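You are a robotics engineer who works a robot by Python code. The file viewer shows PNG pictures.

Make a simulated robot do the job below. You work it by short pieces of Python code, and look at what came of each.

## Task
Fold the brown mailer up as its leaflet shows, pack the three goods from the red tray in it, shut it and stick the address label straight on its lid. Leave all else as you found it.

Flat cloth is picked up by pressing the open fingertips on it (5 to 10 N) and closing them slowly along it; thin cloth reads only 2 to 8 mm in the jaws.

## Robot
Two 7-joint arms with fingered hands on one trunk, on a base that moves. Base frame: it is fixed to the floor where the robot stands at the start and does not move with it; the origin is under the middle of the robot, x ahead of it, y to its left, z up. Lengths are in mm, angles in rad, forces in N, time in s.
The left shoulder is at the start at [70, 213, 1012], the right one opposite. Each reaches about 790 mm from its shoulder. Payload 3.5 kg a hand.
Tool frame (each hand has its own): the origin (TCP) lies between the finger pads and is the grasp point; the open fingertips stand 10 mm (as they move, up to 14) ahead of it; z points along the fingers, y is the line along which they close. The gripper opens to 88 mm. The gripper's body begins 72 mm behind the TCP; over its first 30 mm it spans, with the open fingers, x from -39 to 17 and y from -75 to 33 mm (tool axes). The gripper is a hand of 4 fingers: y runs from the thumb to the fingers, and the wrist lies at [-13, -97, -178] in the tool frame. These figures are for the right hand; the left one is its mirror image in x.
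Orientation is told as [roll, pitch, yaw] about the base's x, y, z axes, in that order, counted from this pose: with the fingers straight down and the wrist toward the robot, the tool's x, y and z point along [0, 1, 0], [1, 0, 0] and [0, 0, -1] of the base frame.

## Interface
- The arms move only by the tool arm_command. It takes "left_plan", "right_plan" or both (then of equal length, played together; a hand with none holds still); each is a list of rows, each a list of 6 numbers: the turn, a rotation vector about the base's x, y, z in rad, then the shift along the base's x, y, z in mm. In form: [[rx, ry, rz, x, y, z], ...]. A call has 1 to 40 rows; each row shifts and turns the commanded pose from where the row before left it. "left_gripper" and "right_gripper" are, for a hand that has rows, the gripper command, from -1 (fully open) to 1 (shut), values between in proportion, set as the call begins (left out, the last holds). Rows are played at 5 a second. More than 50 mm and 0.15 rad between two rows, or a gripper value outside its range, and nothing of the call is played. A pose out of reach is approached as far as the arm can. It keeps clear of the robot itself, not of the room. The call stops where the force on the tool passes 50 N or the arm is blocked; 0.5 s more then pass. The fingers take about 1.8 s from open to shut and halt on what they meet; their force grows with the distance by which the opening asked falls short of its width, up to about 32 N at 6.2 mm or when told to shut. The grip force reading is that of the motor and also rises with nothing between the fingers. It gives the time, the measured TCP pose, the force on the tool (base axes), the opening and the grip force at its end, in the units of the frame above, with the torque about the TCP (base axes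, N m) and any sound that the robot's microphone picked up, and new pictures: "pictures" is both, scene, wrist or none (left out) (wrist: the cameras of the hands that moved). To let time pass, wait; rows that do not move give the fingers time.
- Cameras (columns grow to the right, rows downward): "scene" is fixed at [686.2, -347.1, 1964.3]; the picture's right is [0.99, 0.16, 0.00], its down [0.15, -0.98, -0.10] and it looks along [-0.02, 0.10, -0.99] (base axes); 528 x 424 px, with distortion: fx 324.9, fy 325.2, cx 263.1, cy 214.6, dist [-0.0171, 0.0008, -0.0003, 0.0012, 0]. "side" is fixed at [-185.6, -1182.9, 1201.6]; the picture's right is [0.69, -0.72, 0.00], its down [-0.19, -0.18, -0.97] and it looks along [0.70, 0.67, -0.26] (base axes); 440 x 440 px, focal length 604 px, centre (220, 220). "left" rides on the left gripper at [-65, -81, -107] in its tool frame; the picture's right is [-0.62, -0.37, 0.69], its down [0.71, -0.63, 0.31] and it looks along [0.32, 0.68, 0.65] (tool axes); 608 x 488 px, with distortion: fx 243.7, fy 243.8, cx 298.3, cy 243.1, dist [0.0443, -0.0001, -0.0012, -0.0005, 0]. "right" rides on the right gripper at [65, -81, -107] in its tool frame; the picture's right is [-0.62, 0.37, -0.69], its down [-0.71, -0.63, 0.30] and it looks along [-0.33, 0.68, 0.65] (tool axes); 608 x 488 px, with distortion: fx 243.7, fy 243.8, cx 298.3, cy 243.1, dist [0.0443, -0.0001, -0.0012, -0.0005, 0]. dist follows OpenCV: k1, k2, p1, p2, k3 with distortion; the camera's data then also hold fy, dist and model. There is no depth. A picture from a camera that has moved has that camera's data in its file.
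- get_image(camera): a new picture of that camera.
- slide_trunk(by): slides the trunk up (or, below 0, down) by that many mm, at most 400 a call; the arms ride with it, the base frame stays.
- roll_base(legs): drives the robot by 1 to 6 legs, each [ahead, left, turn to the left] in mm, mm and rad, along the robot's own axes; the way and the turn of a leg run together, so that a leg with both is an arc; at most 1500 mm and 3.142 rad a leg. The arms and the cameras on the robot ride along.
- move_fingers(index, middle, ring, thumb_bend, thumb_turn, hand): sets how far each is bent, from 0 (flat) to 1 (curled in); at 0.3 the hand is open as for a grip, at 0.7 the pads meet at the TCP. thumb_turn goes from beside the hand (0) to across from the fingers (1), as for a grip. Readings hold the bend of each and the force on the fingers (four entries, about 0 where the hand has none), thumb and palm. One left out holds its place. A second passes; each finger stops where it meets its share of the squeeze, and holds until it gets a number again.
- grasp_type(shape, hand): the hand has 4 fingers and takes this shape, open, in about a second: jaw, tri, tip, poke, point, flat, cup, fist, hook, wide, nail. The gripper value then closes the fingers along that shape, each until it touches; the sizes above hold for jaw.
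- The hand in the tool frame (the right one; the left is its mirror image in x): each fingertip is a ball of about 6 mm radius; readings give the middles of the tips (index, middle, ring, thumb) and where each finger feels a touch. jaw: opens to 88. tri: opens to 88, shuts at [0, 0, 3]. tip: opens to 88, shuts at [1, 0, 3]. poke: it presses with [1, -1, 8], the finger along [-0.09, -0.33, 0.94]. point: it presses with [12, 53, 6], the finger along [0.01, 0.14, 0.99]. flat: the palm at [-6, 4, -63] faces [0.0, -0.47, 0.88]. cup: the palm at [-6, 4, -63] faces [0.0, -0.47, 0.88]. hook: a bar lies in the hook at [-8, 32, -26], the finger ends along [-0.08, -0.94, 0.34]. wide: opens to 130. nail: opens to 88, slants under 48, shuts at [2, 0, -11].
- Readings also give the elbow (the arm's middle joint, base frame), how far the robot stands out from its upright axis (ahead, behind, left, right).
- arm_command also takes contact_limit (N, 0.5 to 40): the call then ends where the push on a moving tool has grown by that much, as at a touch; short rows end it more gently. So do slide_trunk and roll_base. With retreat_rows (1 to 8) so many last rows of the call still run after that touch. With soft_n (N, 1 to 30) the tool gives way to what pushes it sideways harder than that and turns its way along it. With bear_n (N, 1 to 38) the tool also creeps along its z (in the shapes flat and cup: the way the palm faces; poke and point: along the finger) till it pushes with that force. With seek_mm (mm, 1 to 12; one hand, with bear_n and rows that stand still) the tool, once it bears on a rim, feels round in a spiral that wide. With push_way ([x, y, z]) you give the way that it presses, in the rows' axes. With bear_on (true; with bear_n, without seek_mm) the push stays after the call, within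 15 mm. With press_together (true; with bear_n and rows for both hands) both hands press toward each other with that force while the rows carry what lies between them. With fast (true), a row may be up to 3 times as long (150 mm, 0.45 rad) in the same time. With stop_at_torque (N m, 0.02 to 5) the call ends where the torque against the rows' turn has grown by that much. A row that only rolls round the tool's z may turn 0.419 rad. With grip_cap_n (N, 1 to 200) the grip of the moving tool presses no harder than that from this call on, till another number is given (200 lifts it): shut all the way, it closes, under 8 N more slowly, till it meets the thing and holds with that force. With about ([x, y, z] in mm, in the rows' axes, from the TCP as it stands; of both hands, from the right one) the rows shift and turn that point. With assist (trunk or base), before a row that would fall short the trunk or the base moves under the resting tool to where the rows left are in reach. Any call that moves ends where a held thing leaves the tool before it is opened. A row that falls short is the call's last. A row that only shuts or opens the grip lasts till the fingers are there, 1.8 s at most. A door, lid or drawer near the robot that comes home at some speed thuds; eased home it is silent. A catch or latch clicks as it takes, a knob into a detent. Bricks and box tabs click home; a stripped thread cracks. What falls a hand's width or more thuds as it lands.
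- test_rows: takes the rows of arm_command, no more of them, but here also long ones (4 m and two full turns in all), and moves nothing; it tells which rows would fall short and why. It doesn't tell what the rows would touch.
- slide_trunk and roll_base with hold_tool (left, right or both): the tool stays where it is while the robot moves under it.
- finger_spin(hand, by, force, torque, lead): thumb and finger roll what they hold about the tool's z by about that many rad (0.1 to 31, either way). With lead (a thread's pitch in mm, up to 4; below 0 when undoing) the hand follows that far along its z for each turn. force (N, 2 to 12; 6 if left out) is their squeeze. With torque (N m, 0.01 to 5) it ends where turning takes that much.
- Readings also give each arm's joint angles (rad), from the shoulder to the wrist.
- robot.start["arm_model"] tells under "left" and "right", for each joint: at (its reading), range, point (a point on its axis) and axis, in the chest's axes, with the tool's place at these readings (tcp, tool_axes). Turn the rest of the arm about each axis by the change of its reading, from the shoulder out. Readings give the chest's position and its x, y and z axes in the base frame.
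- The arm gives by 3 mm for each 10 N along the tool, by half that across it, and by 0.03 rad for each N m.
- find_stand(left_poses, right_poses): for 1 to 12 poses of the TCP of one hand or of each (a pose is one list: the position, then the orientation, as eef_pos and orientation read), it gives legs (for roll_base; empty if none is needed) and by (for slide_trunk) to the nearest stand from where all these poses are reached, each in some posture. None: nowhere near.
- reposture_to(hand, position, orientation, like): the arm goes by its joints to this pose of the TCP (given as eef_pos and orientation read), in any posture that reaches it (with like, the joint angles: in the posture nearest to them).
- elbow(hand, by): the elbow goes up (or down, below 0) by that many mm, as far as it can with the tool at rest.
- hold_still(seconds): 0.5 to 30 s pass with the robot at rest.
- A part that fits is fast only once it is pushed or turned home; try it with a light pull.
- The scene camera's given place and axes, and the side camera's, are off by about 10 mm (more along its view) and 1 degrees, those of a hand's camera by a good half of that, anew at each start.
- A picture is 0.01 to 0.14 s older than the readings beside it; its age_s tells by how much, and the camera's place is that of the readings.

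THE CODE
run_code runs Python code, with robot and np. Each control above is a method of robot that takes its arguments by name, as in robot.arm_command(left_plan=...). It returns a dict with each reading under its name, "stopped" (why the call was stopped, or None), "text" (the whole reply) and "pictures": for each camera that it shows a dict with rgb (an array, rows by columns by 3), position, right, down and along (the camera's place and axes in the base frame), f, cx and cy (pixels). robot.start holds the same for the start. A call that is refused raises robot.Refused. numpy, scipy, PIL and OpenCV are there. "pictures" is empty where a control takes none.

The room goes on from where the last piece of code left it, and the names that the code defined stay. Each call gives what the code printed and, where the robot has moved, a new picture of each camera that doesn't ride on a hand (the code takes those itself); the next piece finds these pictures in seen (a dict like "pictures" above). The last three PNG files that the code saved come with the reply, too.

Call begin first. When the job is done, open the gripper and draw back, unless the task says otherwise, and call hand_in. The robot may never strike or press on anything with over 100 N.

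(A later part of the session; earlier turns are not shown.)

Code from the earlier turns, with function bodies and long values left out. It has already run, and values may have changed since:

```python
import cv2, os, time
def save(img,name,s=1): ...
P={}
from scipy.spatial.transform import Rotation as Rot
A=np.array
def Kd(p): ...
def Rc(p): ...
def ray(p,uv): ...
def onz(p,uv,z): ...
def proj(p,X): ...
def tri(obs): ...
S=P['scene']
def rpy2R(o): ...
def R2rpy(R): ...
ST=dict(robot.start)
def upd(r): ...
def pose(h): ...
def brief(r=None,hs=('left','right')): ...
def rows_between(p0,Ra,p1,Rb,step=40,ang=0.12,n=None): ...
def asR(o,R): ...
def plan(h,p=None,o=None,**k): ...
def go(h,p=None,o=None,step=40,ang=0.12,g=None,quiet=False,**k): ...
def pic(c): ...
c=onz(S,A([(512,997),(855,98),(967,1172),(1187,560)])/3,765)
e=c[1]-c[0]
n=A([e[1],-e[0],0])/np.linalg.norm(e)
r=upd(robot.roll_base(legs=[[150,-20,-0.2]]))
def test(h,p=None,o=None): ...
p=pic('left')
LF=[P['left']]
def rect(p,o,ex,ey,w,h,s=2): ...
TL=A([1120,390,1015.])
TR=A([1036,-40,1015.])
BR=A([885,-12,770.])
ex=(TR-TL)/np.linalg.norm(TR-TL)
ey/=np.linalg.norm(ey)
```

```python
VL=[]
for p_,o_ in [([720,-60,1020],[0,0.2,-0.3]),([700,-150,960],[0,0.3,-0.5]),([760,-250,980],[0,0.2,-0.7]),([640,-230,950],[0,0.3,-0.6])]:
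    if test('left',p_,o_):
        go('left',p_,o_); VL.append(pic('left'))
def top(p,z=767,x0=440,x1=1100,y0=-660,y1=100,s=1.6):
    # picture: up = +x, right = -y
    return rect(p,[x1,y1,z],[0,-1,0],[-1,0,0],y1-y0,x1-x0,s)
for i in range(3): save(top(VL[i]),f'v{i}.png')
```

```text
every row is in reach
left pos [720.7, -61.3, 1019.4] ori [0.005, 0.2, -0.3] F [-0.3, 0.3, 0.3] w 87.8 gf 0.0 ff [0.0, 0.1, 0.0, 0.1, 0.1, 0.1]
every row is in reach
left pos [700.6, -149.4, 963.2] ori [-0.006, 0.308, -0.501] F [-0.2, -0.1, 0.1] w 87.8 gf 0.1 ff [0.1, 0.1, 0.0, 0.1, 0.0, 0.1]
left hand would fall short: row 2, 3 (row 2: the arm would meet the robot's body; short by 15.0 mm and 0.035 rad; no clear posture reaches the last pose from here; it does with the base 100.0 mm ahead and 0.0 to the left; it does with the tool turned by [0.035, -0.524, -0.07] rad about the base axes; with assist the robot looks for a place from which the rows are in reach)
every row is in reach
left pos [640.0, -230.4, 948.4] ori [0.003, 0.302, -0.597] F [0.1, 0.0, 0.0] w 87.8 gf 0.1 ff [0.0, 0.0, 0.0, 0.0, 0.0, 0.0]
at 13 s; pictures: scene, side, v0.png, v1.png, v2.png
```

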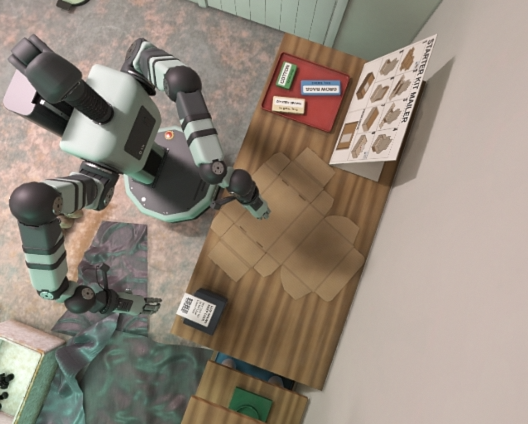

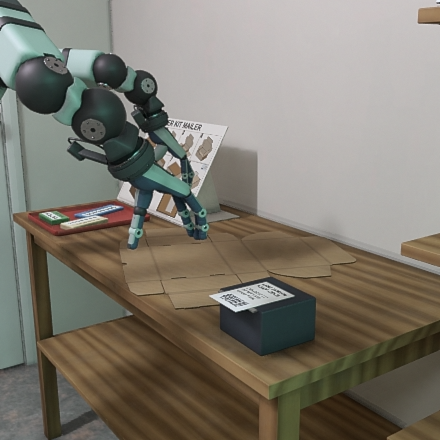

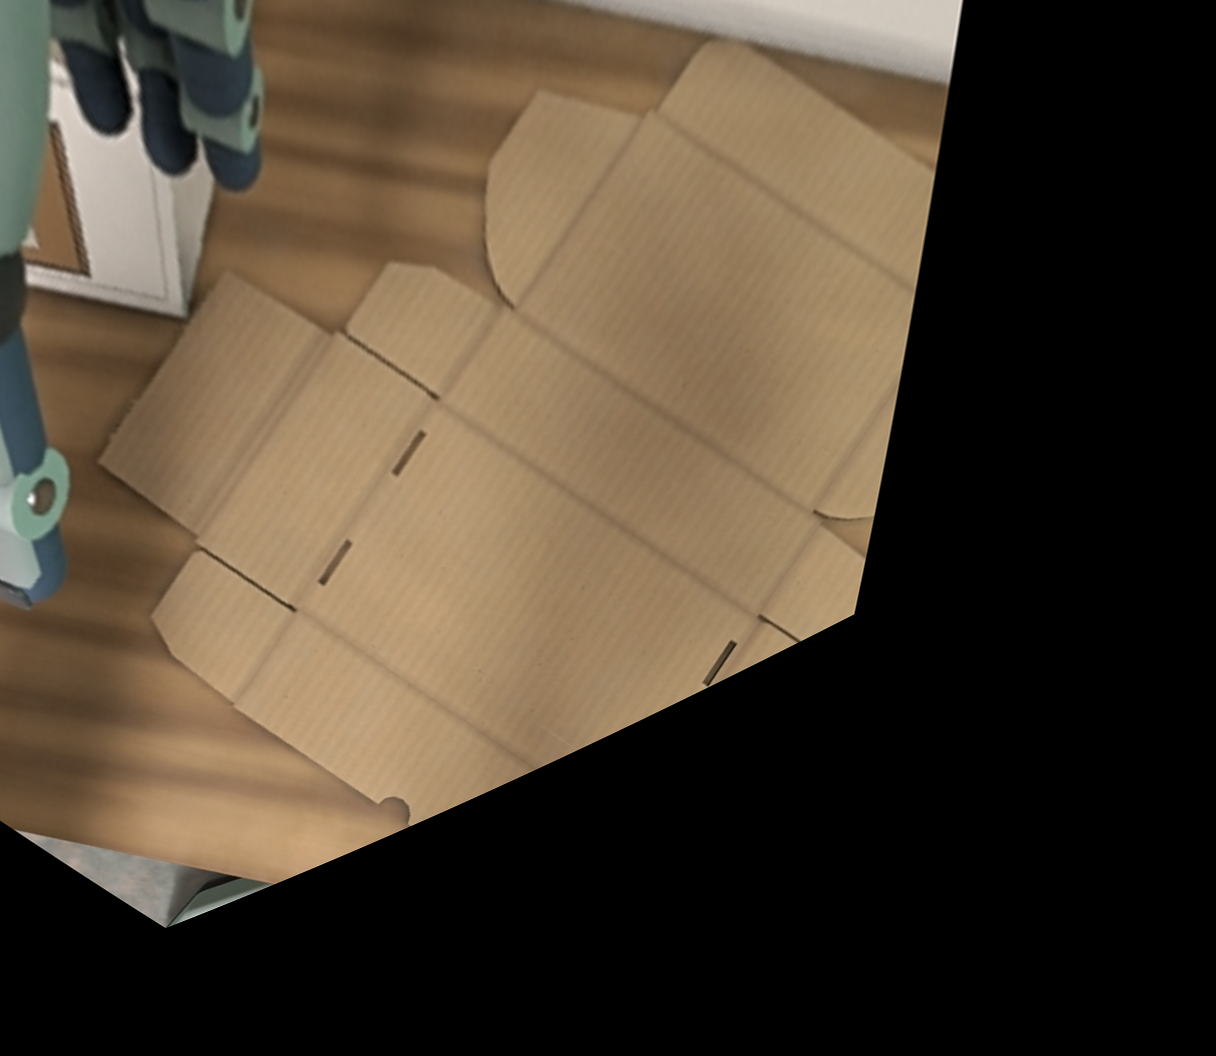

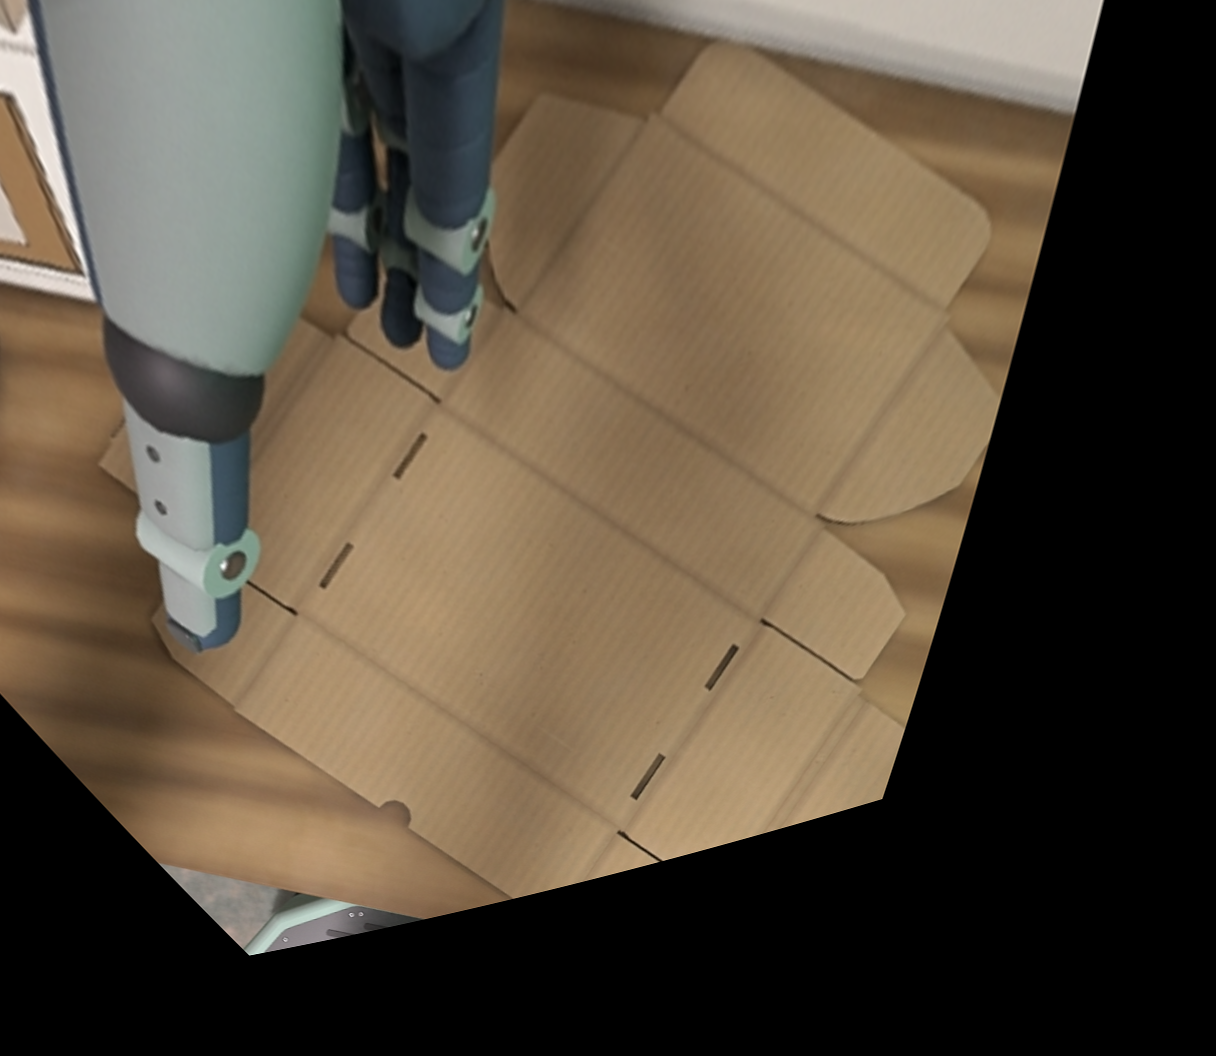

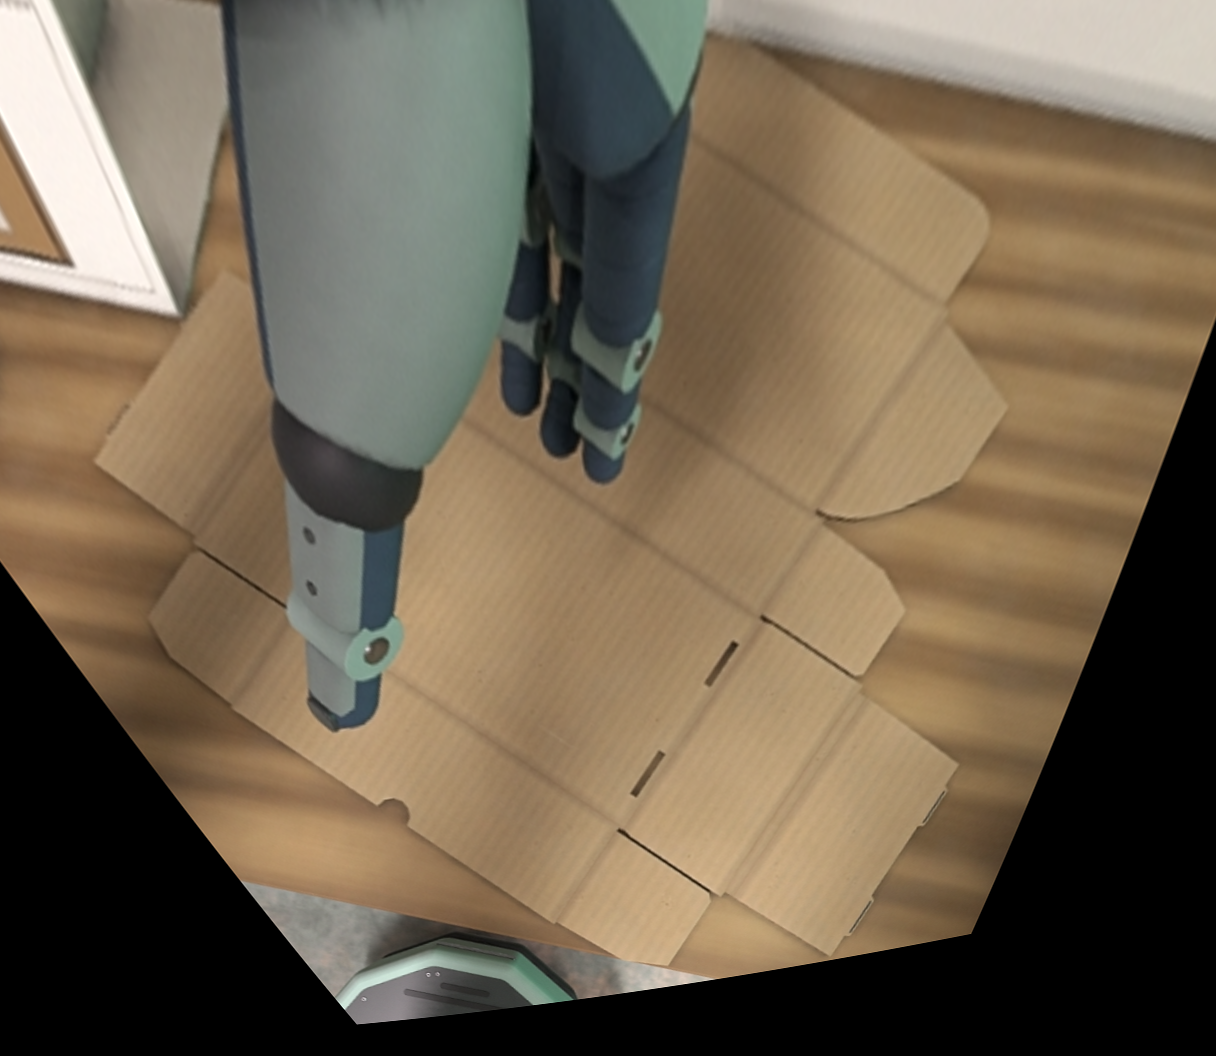

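```python
def tool_of(p,h):
    pos,R=pose(h); p['tp']=pos;p['tR']=R;p['hand']=h;return p
def pic(c):
    p=robot.get_image(camera=c)['pictures'][c]
    if c in('left','right'): tool_of(p,c)
    P[c]=p; return p
VL2=[];VR=[]
VL2.append(pic('left'))
for p_,o_ in [([680,-160,900],[0,0.2,-0.3]),([720,-100,920],[0,0.1,0.3]),([760,-120,900],[-0.3,0.0,0.0]),([690,-100,1000],[0,0.3,-0.2]),([640,-60,880],[-0.3,0.0,-0.9]),([660,60,1000],[0,0,-0.2])]:
    if test('left',p_,o_):
        go('left',p_,o_,quiet=True); robot.hold_still(seconds=0.5); upd(robot.hold_still(seconds=0.5)); VL2.append(pic('left'))
brief()
```

```text
every row is in reach
every row is in reach
every row is in reach
every row is in reach
every row is in reach
every row is in reach
left pos [658.1, 59.0, 1002.6] ori [0.0, 0.003, -0.206] F [-0.2, 0.5, 0.7] w 87.8 gf 0.0 ff [0.1, 0.0, 0.0, 0.1, 0.0, 0.0]
right pos [360.2, -551.7, 954.4] ori [0.002, 0.001, -0.202] F [-0.1, 0.5, -0.2] w 87.4 gf 0.0 ff [0.1, 0.0, 0.0, 0.0, 0.1, 0.1]
at 28 s; pictures: scene, side
```

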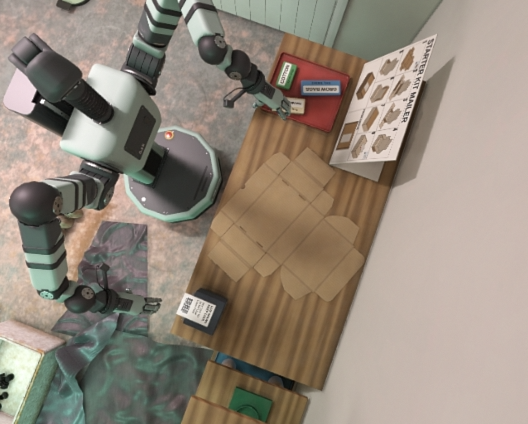

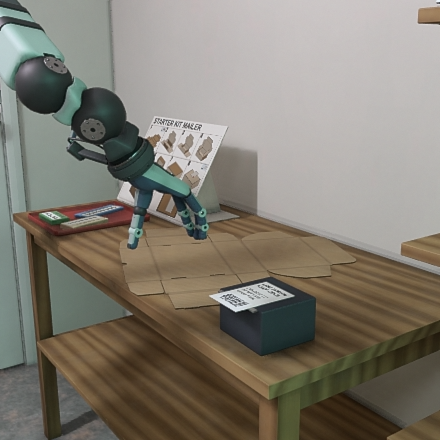

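```python
for p_,o_ in [([450,-500,1000],[0,0,-0.2]),([600,-430,1000],[0,0.2,-0.2]),([640,-380,930],[0,0.3,-0.4]),([620,-330,920],[0,0.2,0.2]),([680,-400,900],[0.3,0.0,-0.6]),([620,-400,900],[0.3,0.0,0.3]),([560,-480,980],[0,0,-0.2])]:
    if test('right',p_,o_):
        go('right',p_,o_,quiet=True); upd(robot.hold_still(seconds=0.5)); VR.append(pic('right'))
brief()
im=np.concatenate([np.concatenate([top(v,s=0.7) for v in VR[i:i+3]],1) for i in (1,4)],0);save(im,'vr.png')
im=np.concatenate([np.concatenate([top(v,s=0.7) for v in VL2[i:i+3]],1) for i in (0,3)],0);save(im,'vl.png')
```

```text
every row is in reach
every row is in reach
every row is in reach
every row is in reach
every row is in reach
every row is in reach
every row is in reach
left pos [657.1, 59.5, 1001.8] ori [0.002, 0.002, -0.197] F [-0.2, 0.5, 0.1] w 87.8 gf 0.1 ff [0.0, 0.0, 0.0, 0.1, 0.0, 0.0]
right pos [558.9, -478.3, 978.4] ori [-0.003, 0.0, -0.197] F [0.2, 0.4, 1.2] w 87.4 gf 0.0 ff [0.0, 0.1, 0.0, 0.0, 0.0, 0.1]
at 44 s; pictures: scene, side, vr.png, vl.png
```

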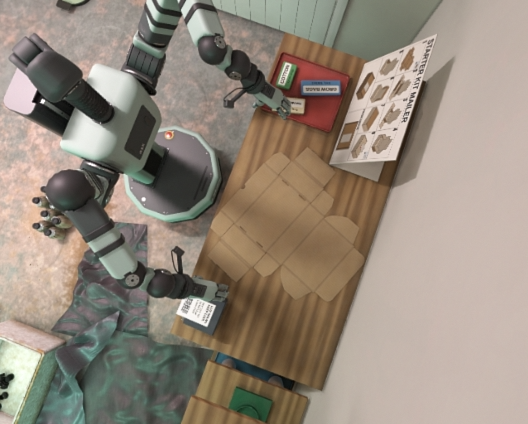

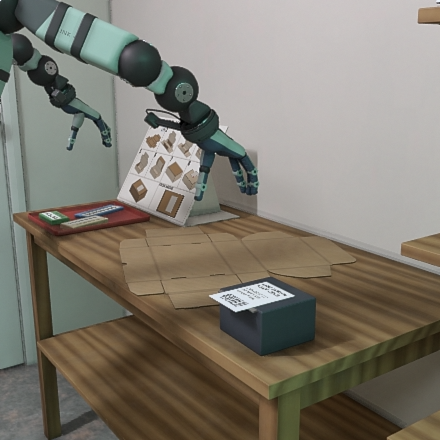

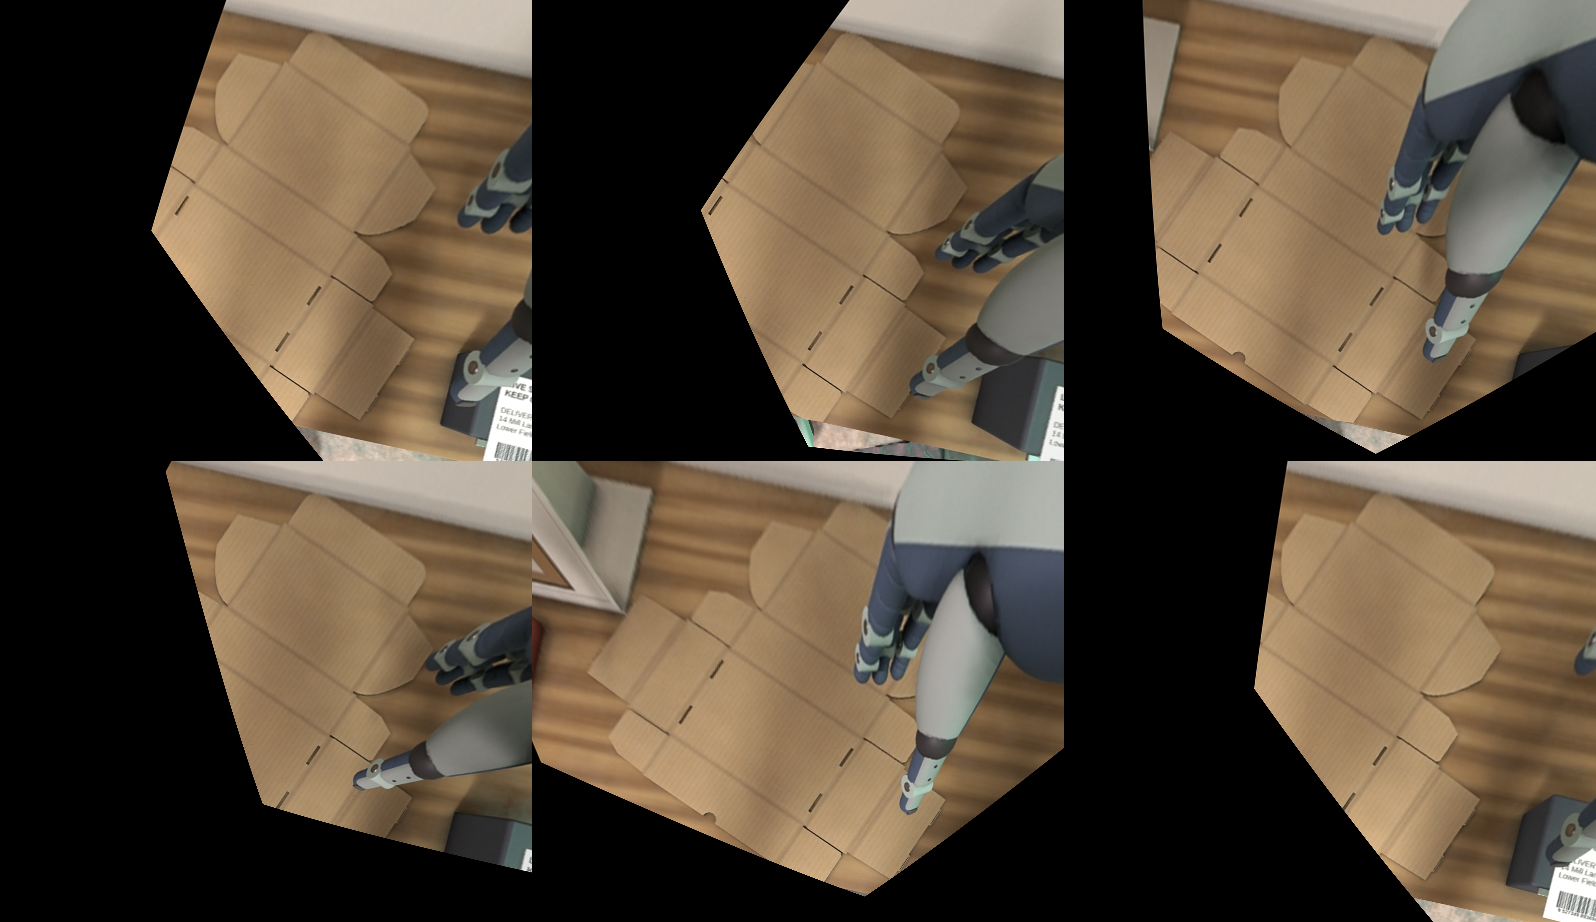

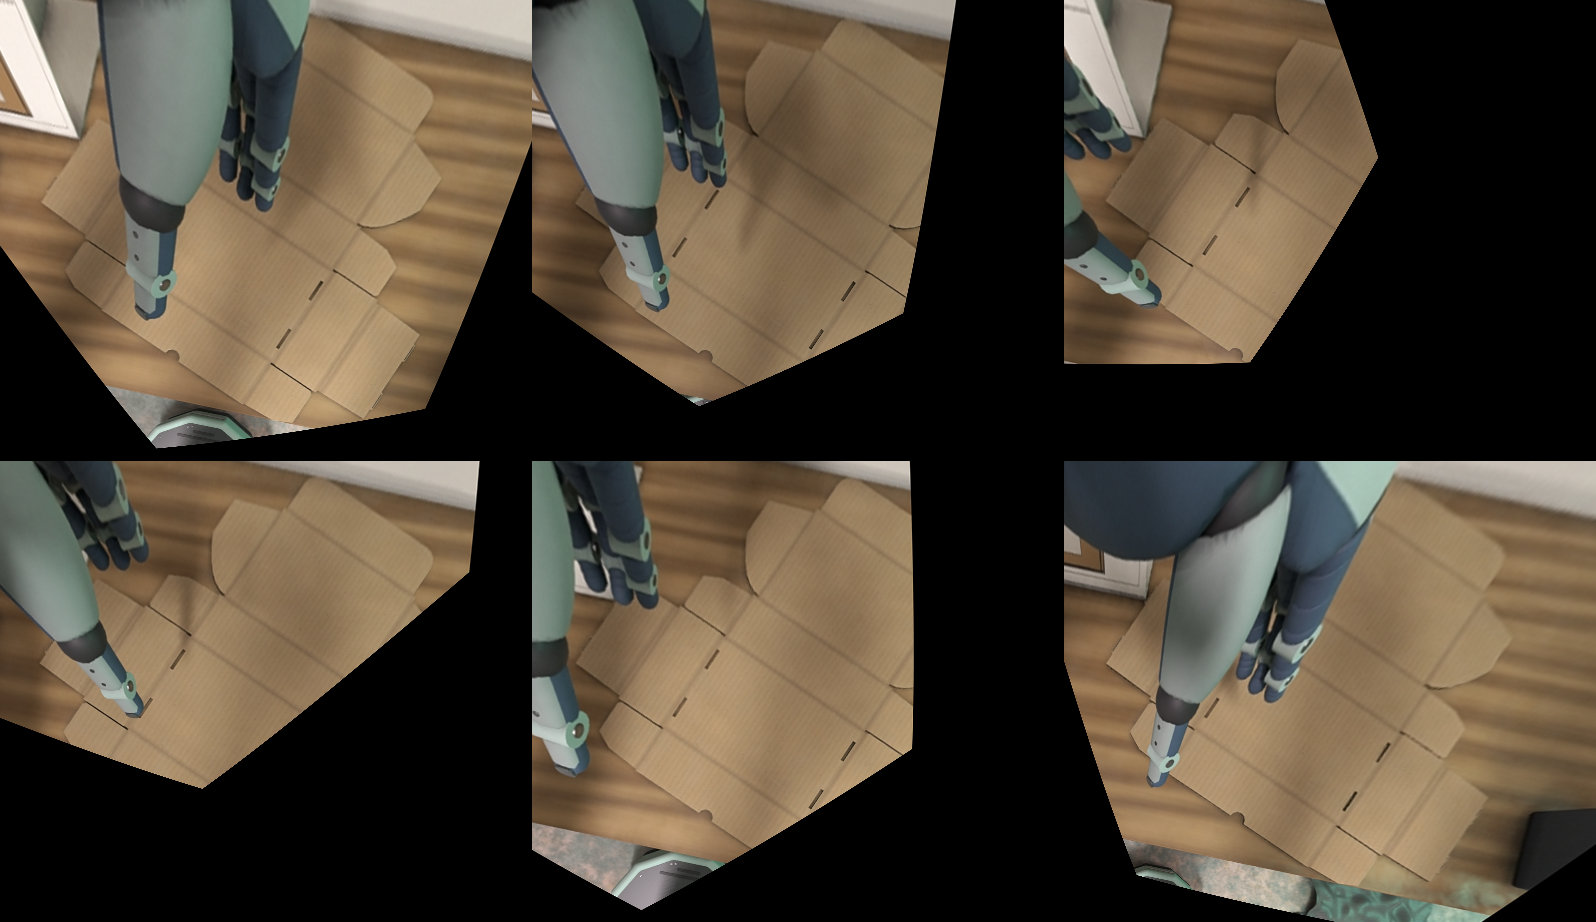

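```python
def tips(h):
    p,R=pose(h); return p+A(ST[h+'_fingertips'])@R.T
def rel(h,d,n=None,rv=(0,0,0),step=40,**k):
    d=A(d,float);rv=A(rv,float)
    if n is None: n=max(1,int(np.ceil(np.linalg.norm(d)/step)),int(np.ceil(np.linalg.norm(rv)/0.12)))
    r=upd(robot.arm_command(**{h+'_plan':[list(map(float,np.r_[rv/n,d/n]))]*n},**k)); return r
upd(robot.grasp_type(shape='poke',hand='right'));print(ST['right_fingertips'],ST['right_bend'])
go('right',[720,-520,900],[0,0,-0.2],quiet=True)
go('right',[720,-520,800],quiet=True)
r=rel('right',[0,0,-45],n=15,contact_limit=2);print(r['text']);print(tips('right'))
rel('right',[0,0,40])
go('right',[660,-300,810],quiet=True)
go('right',[660,-300,790],quiet=True)
r=rel('right',[0,0,-30],n=15,contact_limit=2);brief(r,['right']);print(tips('right'))
rel('right',[0,0,40])
```

```text
[[2.4, 2.6, 3.0], [-7.7, -2.2, -37.4], [-21.3, -6.3, -41.6], [8.0, 1.0, -31.7]] [0.7, 0.91, 0.92, 1.0, 0.94]
t: 51.0
left_eef_pos: [658.9, 58.5, 1001.7]
left_orientation: [0.002, 0.002, -0.197]
left_force: [0.0, 0.4, -0.9]
left_ft_torque: [0.01, 0.02, 0.01]
left_gripper_width: 87.8
left_gripper_force: 0.2
left_shape: jaw
left_bend: [0.3, 0.3, 0.3, 0.3, 0.97]
left_finger forces: [0.0, 0.1, 0.0, 0.0, 0.1, 0.0]
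left_fingertips: [[-4.6, 49.1, 2.0], [8.7, 50.0, 2.8], [23.5, 50.4, 0.0], [-0.4, -50.2, 0.8]]
left_joint angles: [2.749, 0.637, 0.876, 1.984, 1.082, -0.246, -0.309]
left_elbow: [395.9, 291.6, 1237.2]
right_eef_pos: [718.3, -520.8, 769.6]
right_orientation: [0.001, 0.001, -0.194]
right_force: [0.6, 0.0, 0.4]
right_ft_torque: [0.03, -0.02, 0.01]
right_gripper_width: 0.0
right_gripper_force: 0.1
right_shape: poke
right_bend: [0.71, 0.93, 0.95, 1.0, 1.0]
right_finger forces: [0.4, 0.1, 0.0, 0.1, 0.1, 0.0]
right_fingertips: [[2.2, 0.6, 2.6], [-8.1, -2.1, -40.2], [-21.5, -5.5, -47.0], [6.2, -1.5, -34.1]]
right_touch: [[3.6, 3.7, 10.1], -, -, -]
right_joint angles: [2.032, 0.201, -0.382, 1.168, -0.424, -0.185, -0.044]
right_elbow: [424.4, -380.0, 1115.0]
right joints allow a turn about the tool's z of: [1.571, -0.698]
trunk travel left (down, up): [-575.0, 265.0]
robot x, y, heading: [143.2, -37.1, -0.2]
stands out: [694.0, 265.0, 445.0, 416.0]
chest position: [149.0, -35.2, 1011.5]
chest axes: [[0.98, -0.199, -0.0033], [0.199, 0.98, 0.0001], [0.0032, -0.0008, 1.0]]
stopped in row 13 (right hand): the force on the tool changed by as much as was asked; the commanded pose now lies on the row's line, as far along as the tool got
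[[ 719.311 -518.754  767.002]
 [ 714.71  -528.39   809.794]
 [ 708.795 -540.892  816.584]
 [ 718.05  -514.467  803.708]]
STOPPED: stopped in row 12 (right hand): the force on the tool changed by as much as was asked; the commanded pose now lies on the row's line, as far along as the tool got
right pos [658.5, -301.4, 771.2] ori [-0.001, 0.001, -0.194] F [0.0, -0.4, -0.4] w 0.0 gf 0.0 ff [0.1, 0.0, 0.0, 0.0, 0.1, 0.0]
[[ 659.51  -299.359  768.597]
 [ 654.925 -308.912  811.41 ]
 [ 649.013 -321.399  818.227]
 [ 658.263 -295.     805.295]]
at 58 s; pictures: scene, side
```

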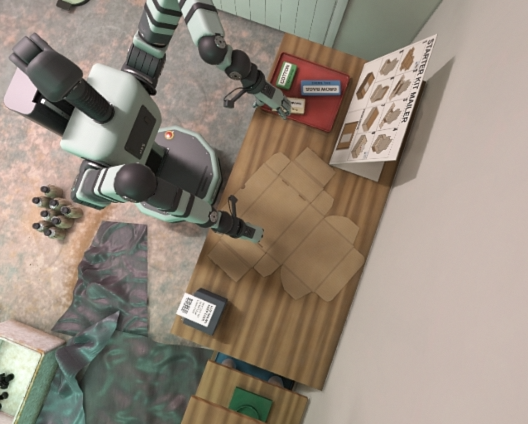

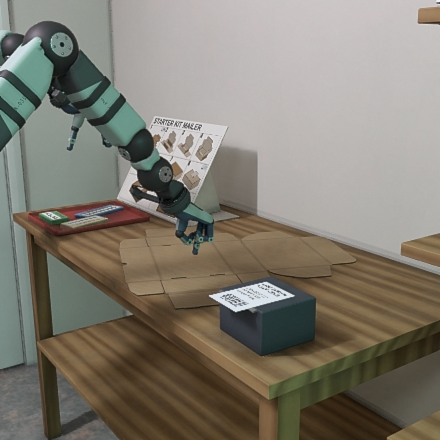

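```python
ZT=759.5;ZB=761.3
go('right',[600,-450,950],[0,0,-0.2],quiet=True)
from scipy.optimize import least_squares
for v in VL:  v['hand']='left'
views=VL+VL2+VR+[S]
S['hand']='scene'
def g(im):
    a=cv2.cvtColor(im,cv2.COLOR_RGB2GRAY).astype(np.float32); a=np.log(a+20)
    return cv2.GaussianBlur(a,(0,0),1.2)-cv2.GaussianBlur(a,(0,0),8)
# features in the earlier rectified pictures (z=767, 1.6 px/mm) of VL[1], VL[2], VL[0]
F0=[(1,(411,456)),(1,(336,566)),(1,(722,667)),(1,(648,776)),(1,(438,401)),(1,(295,612)),(1,(763,622)),(1,(621,833)),(1,(395,810)),(1,(515,311)),(1,(820,516)),(2,(958,765)),(2,(831,955)),(2,(860,680)),(2,(712,895)),(2,(1007,407)),(2,(946,310)),(0,(541,92)),(0,(654,111)),(0,(230,271)),(0,(98,461)),(0,(343,333)),(0,(198,546)),(2,(905,610))]
def patch(p,X,hw,s=2): return rect(p,[X[0]+hw,X[1]+hw,ZB],[0,-1,0],[-1,0,0],2*hw,2*hw,s)
OBS=[];X0=[]
for j,(i,(u,v)) in enumerate(F0):
    X=A([1100-v/1.6,100-u/1.6,767]);X=onz(VL[i],proj(VL[i],X),ZB);X0.append(X)
    T=g(patch(VL[i],X,40))[40:-40,40:-40]
    for k,p in enumerate(views):
        big=patch(p,X,50)
        m=cv2.matchTemplate(g(big),T,cv2.TM_CCOEFF_NORMED)
        _,mx,_,loc=cv2.minMaxLoc(m)
        if mx>0.72 and 0<loc[0]<m.shape[1]-1 and 0<loc[1]<m.shape[0]-1:
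            sub=big[loc[1]:loc[1]+80,loc[0]:loc[0]+80]
            if (sub.sum(2)==0).any(): continue
            x,y=loc
            dx=0.5*(m[y,x-1]-m[y,x+1])/(m[y,x-1]-2*m[y,x]+m[y,x+1]);dy=0.5*(m[y-1,x]-m[y+1,x])/(m[y-1,x]-2*m[y,x]+m[y+1,x])
            Y=A([X[0]+50-(y+dy+40)/2,X[1]+50-(x+dx+40)/2,ZB])
            OBS.append((k,j,proj(p,Y),mx))
X0=A(X0);print(len(OBS),np.bincount([o[0] for o in OBS]))
def corr(p,c):
    q=dict(p);Rr=Rc(p);Rn=Rr@Rot.from_rotvec(c[:3]).as_matrix()
    q['position']=A(p['position'])+Rr@c[3:6];q['right'],q['down'],q['along']=Rn.T;return q
hi={'left':0,'right':1,'scene':2}
def res(x):
    C=x[:18].reshape(3,6);X=np.c_[x[18:].reshape(-1,2),np.full(len(X0),ZB)]
    vs=[corr(p,C[hi[p['hand']]]) for p in views]
    uv=[proj(v,X) for v in vs]
    r=[uv[k][j]-o for k,j,o,_ in OBS]
    return np.r_[np.ravel(r),(C/A([[.01]*3+[5]*3,[.01]*3+[5]*3,[.02]*3+[12]*3])).ravel()*0.7]
sol=least_squares(res,np.r_[np.zeros(18),X0[:,:2].ravel()],loss='soft_l1',x_scale=np.r_[([.01]*3+[5]*3)*3,np.ones(2*len(X0))])
print(sol.x[:18].reshape(3,6)); rr=res(sol.x)[:-18].reshape(-1,2)
print('median',np.median(np.abs(rr)))
for k in range(len(views)): 
    m=[i for i,o in enumerate(OBS) if o[0]==k]
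    if m: print(k,views[k]['hand'],len(m),np.median(rr[m],0))
XF=np.c_[sol.x[18:].reshape(-1,2),np.full(len(X0),ZB)];print(XF)
```

```text
234 [12 17 14 14 10 10  9 14 14 11 12 15 10 16  9 19 11 17]
[[ 0.002  0.    -0.002  4.312  6.973  5.482]
 [ 0.004  0.005 -0.004 -1.258 -2.047 -4.894]
 [-0.009  0.007  0.009  4.171  1.593  9.696]]
median 0.4175215979808513
0 left 12 [ 0.807 -0.246]
1 left 17 [-0.415 -0.492]
2 left 14 [ 0.892 -0.633]
3 left 14 [ 0.891 -0.627]
4 left 10 [-0.831 -0.295]
5 left 10 [0.233 0.798]
6 left 9 [-0.108  0.568]
7 left 14 [-0.029  0.405]
8 left 14 [-0.333  1.284]
9 left 11 [-0.654  0.341]
10 right 12 [ 0.248 -0.015]
11 right 15 [0.563 0.197]
12 right 10 [-1.321 -0.231]
13 right 16 [0.546 0.02 ]
14 right 9 [-0.43   0.251]
15 right 19 [ 0.26  -0.159]
16 right 11 [-0.974  0.219]
17 scene 17 [ 0.    -0.004]
[[ 812.399 -152.267  761.3  ]
 [ 744.079 -106.292  761.3  ]
 [ 681.882 -345.93   761.3  ]
 [ 614.058 -299.754  761.3  ]
 [ 846.808 -168.932  761.3  ]
 [ 715.876  -80.553  761.3  ]
 [ 709.832 -371.537  761.3  ]
 [ 578.261 -283.6    761.3  ]
 [ 592.241 -142.9    761.3  ]
 [ 902.714 -217.265  761.3  ]
 [ 775.931 -406.612  761.3  ]
 [ 619.123 -492.455  761.3  ]
 [ -97.073 -297.926  761.3  ]
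 [ 671.533 -431.642  761.3  ]
 [ 538.651 -339.275  761.3  ]
 [ 841.997 -523.288  761.3  ]
 [ 901.621 -485.699  761.3  ]
 [1037.003 -233.955  761.3  ]
 [1025.426 -304.612  761.3  ]
 [ 925.669  -40.683  761.3  ]
 [ 807.377   41.236  761.3  ]
 [ 887.054 -111.18   761.3  ]
 [ 755.064  -20.748  761.3  ]
 [ 715.671 -459.786  761.3  ]]
at 60 s; pictures: scene, side
```

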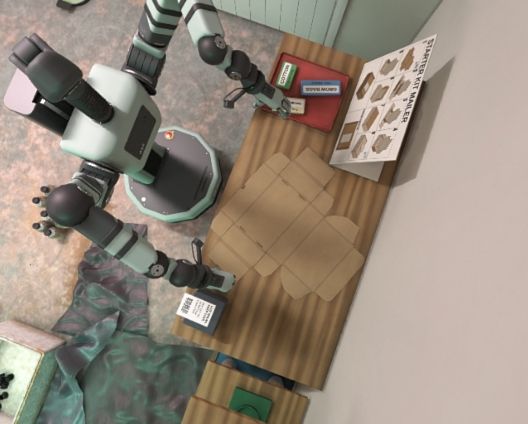

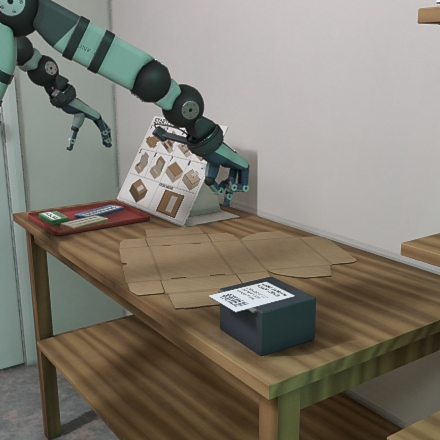

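```python
CAL={h:sol.x[:18].reshape(3,6)[i] for h,i in hi.items()};CAL['side']=np.zeros(6)
def pic(c):
    p=robot.get_image(camera=c)['pictures'][c]
    if c in('left','right'): tool_of(p,c)
    p['hand']=c
    q=corr(p,CAL[c]);q['raw']=p;P[c]=q; return q
CV=[corr(p,CAL[p['hand']]) for p in views]
cen=XF[:4].mean(0); e=(XF[0]+XF[1]-XF[2]-XF[3]); yaw=np.arctan2(e[1],e[0])-np.pi/2
BX=dict(c=cen[:2].copy(),a=yaw);print(BX)
def Rz(a): return Rot.from_euler('z',a).as_matrix()
def B(u,v=None,w=0):
    if v is None: u,v,w=u
    return A([BX['c'][0],BX['c'][1],ZT])+Rz(BX['a'])@A([u,v,w],float)
def Bi(X): return (A(X,float)-A([BX['c'][0],BX['c'][1],ZT]))@Rz(BX['a'])
print(Bi(XF)[:,:2].round(1))
def btop(p,w=1.8,u0=-170,u1=390,v0=-300,v1=300,s=2,grid=20):
    Rb=Rz(BX['a'])
    im=rect(p,B(u1,v1,w),-Rb[:,1],-Rb[:,0],v1-v0,u1-u0,s).copy()
    if grid:
        for u in range(int(np.ceil(u0/grid))*grid,int(u1)+1,grid):
            y=int(round((u1-u)*s));cv2.putText(im,str(u),(2,y+4),0,0.4,(255,255,0),1)
            for v in range(int(np.ceil(v0/grid))*grid,int(v1)+1,grid):
                cv2.circle(im,(int(round((v1-v)*s)),y),1,(0,255,255),-1)
        for v in range(int(np.ceil(v0/grid))*grid,int(v1)+1,grid):
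            cv2.putText(im,str(v),(int((v1-v)*s)-12,10),0,0.35,(255,255,0),1)
    return im
save(btop(CV[2],s=2.4),'a.png');save(btop(CV[15],s=2.4),'b.png')
```

```text
{'c': array([ 713.105, -226.061]), 'a': np.float64(-0.5923801075829472)}
[[  41.2  116.7]
 [ -41.2  116.7]
 [  41.  -116.9]
 [ -41.  -116.4]
 [  79.   122. ]
 [ -78.9  122.3]
 [  78.5 -122.5]
 [ -79.7 -123. ]
 [-146.7    1.5]
 [ 152.4  113.2]
 [ 152.9 -114.7]
 [  70.8 -273.5]
 [-632.  -512. ]
 [  80.3 -193.8]
 [ -81.5 -191.3]
 [ 272.9 -174.6]
 [ 301.4 -110.1]
 [ 273.1  174.3]
 [ 303.   109.2]
 [  72.8  272.5]
 [ -71.   274.4]
 [  80.2  192.4]
 [ -79.8  193.8]
 [ 132.6 -192.5]]
at 60 s; pictures: a.png, b.png
```

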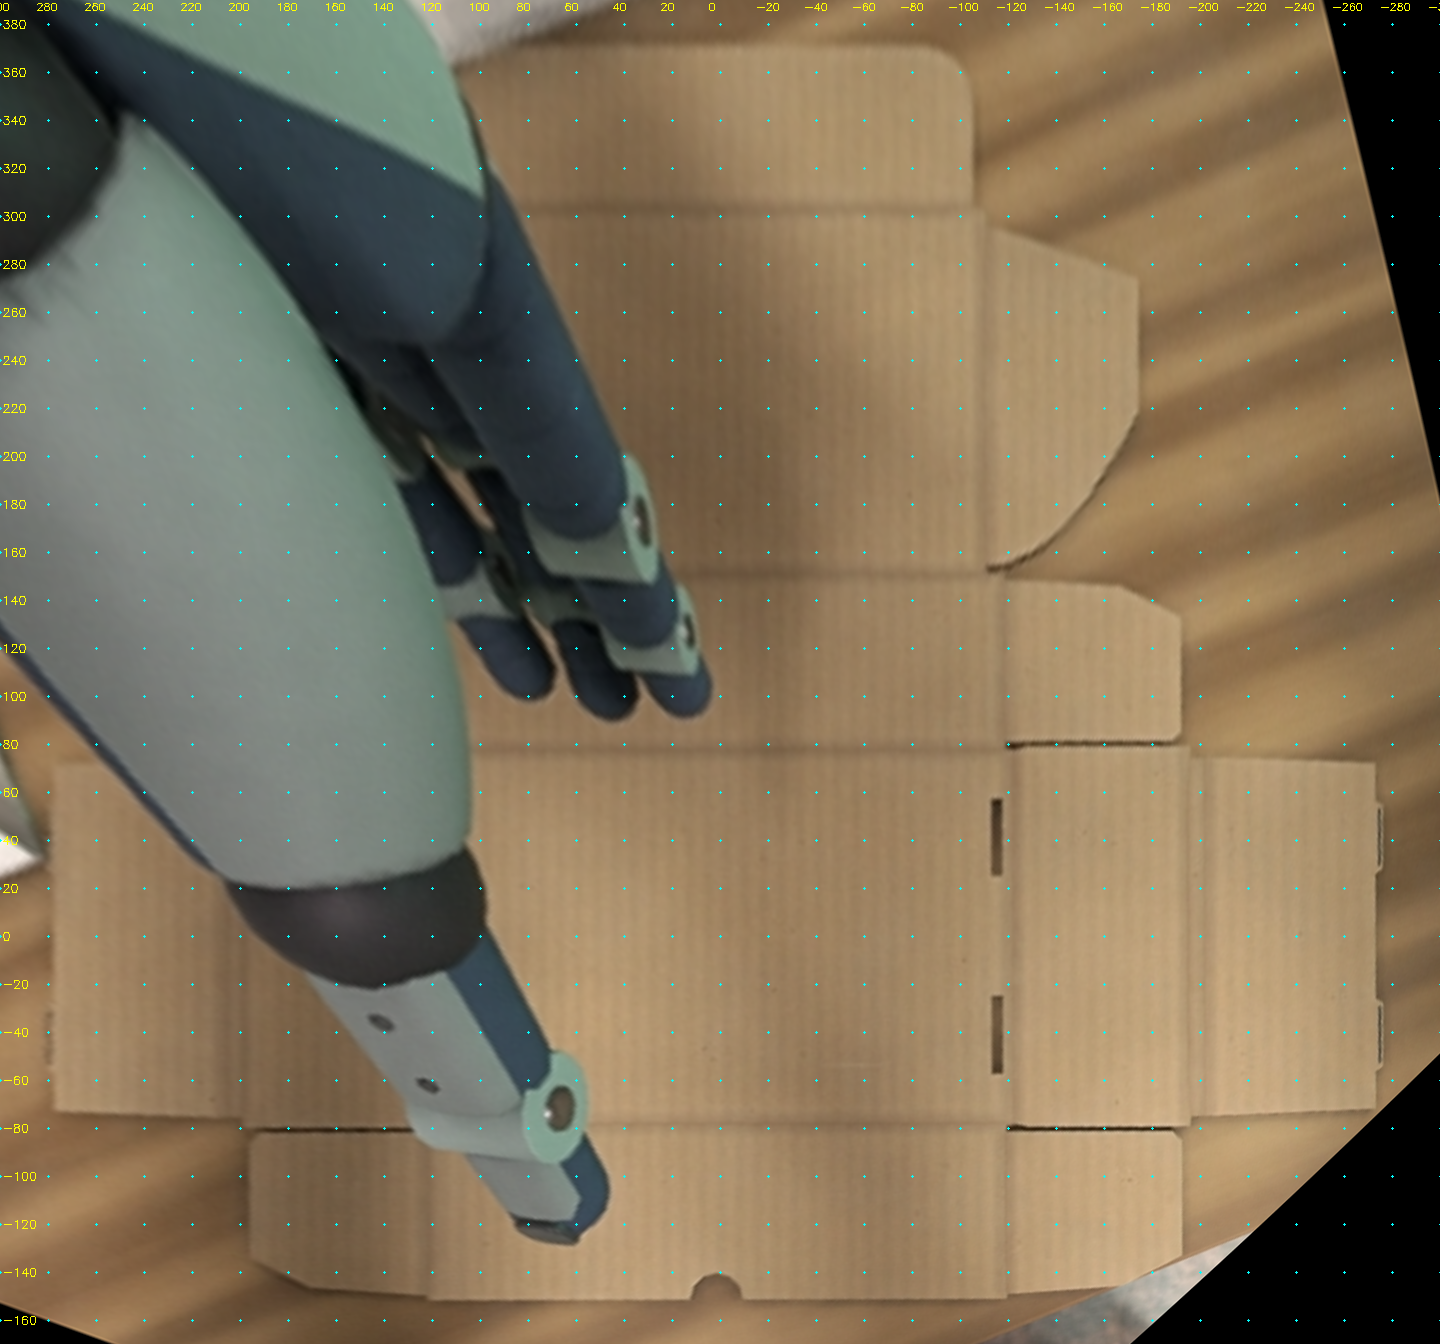

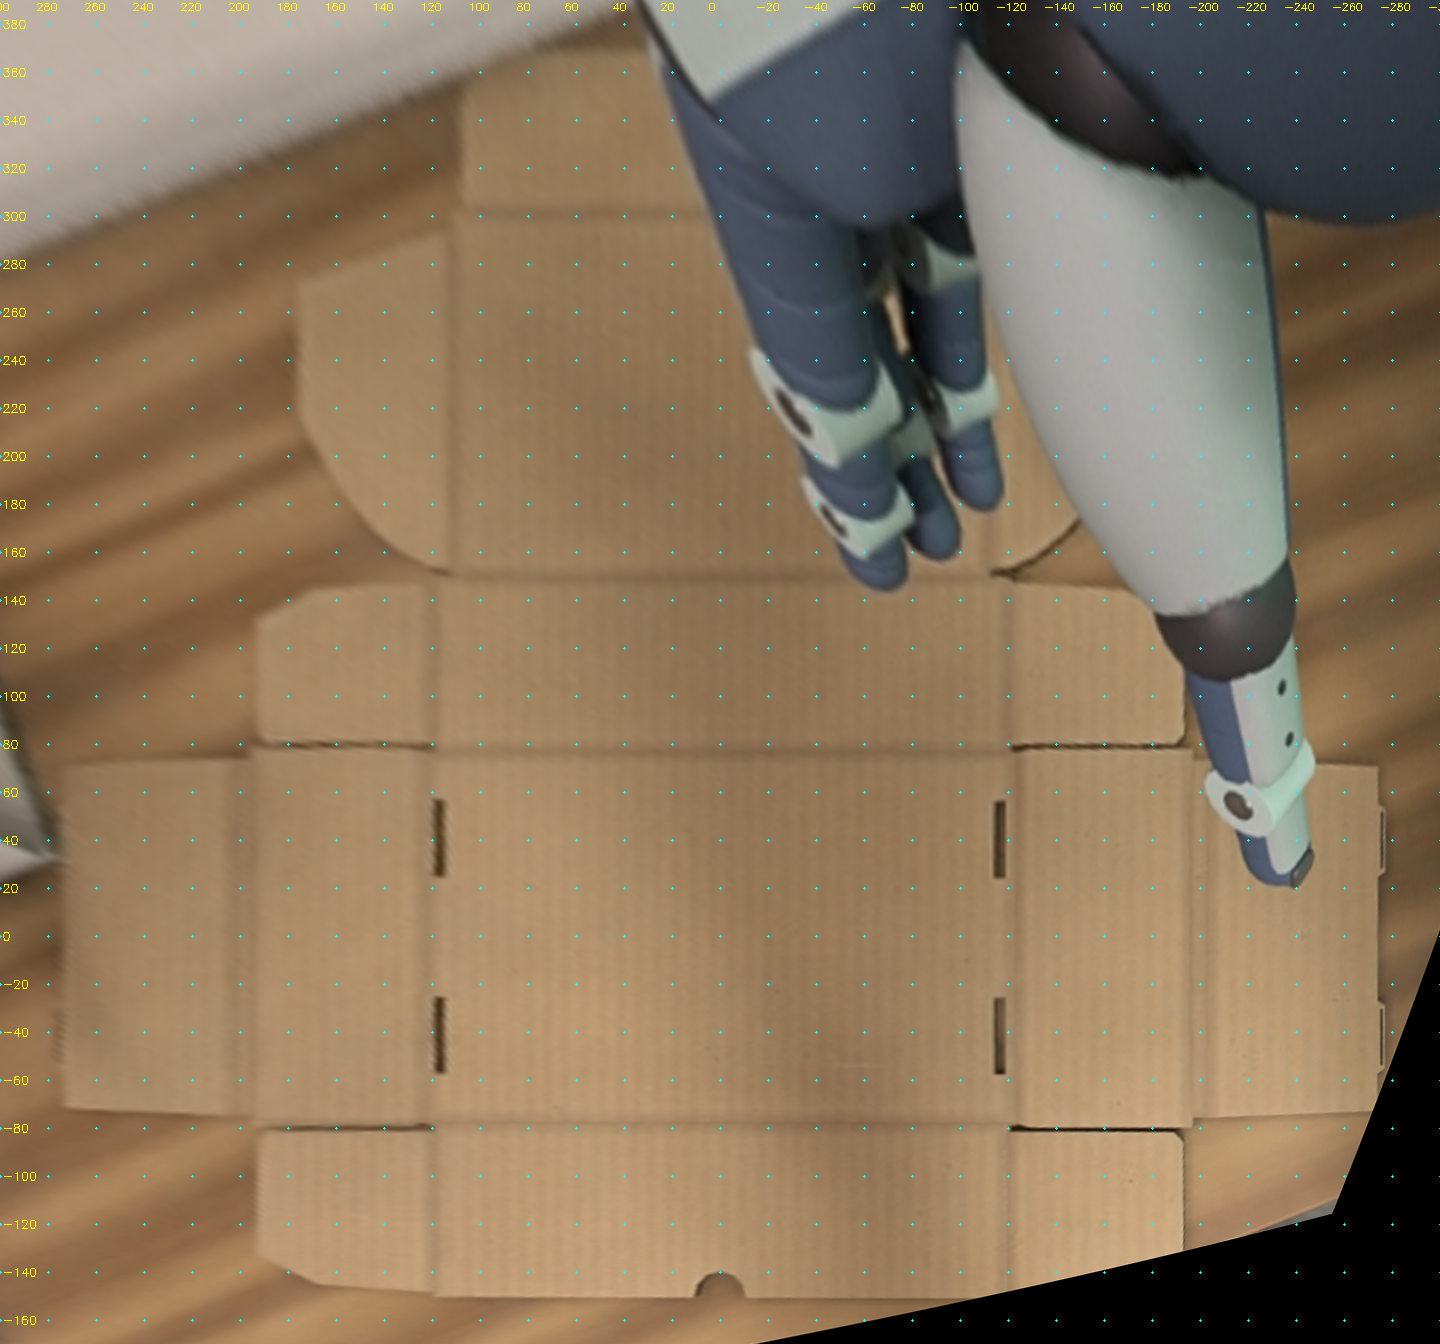

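```python
go('left',[600,-130,980],[0,0,-0.6],quiet=True)
go('right',[620,-330,930],[0,0,0.6],quiet=True) if test('right',[620,-330,930],[0,0,0.6]) else None
ims=[]
for sh,gv in [('nail',0.2),('flat',None),('point',None),('poke',None),('hook',None),('jaw',0.9)]:
    upd(robot.grasp_type(shape=sh,hand='right'))
    if gv is not None: rel('right',[0,0,0],n=6,right_gripper=gv)
    upd(robot.hold_still(seconds=0.6))
    print(sh,ST['right_bend'],ST['right_fingertips'],ST['right_gripper_width'])
    p=pic('left');ims.append(p)
print(proj(p,pose('right')[0]))
save(p['rgb'],'a.png',2)
```

```text
every row is in reach
nail [0.63, 0.93, 0.95, 0.42, 1.0] [[1.3, 22.8, -10.1], [-8.1, -2.1, -40.2], [-21.5, -5.5, -47.0], [0.5, -22.9, -10.8]] 35.0
flat [0.0, 0.0, 0.0, 0.7, 0.01] [[10.2, 80.9, -21.0], [-9.3, 89.3, -16.0], [-27.7, 81.5, -20.1], [34.4, 46.9, -38.9]] 80.7
point [0.29, 1.0, 1.0, 1.0, 0.88] [[12.5, 53.2, 0.2], [-8.6, -6.0, -47.5], [-21.1, -8.7, -51.3], [15.5, 26.0, -23.0]] 0.0
poke [0.71, 0.93, 0.95, 1.0, 0.99] [[2.1, 0.9, 1.7], [-8.6, -2.9, -38.7], [-20.7, -5.8, -47.5], [6.3, -0.8, -33.7]] 0.0
hook [0.59, 0.53, 0.57, 0.73, 0.13] [[6.9, 28.6, -13.9], [-8.5, 31.9, -8.4], [-23.7, 27.2, -13.0], [41.8, 40.8, -35.1]] 39.8
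jaw [0.68, 0.68, 0.68, 0.69, 1.0] [[5.5, 8.4, 2.4], [-9.5, 8.4, 3.4], [-23.3, 8.4, 1.8], [0.1, -8.9, 3.1]] 3.5
[394.082  61.281]
at 79 s; pictures: scene, side, a.png
```

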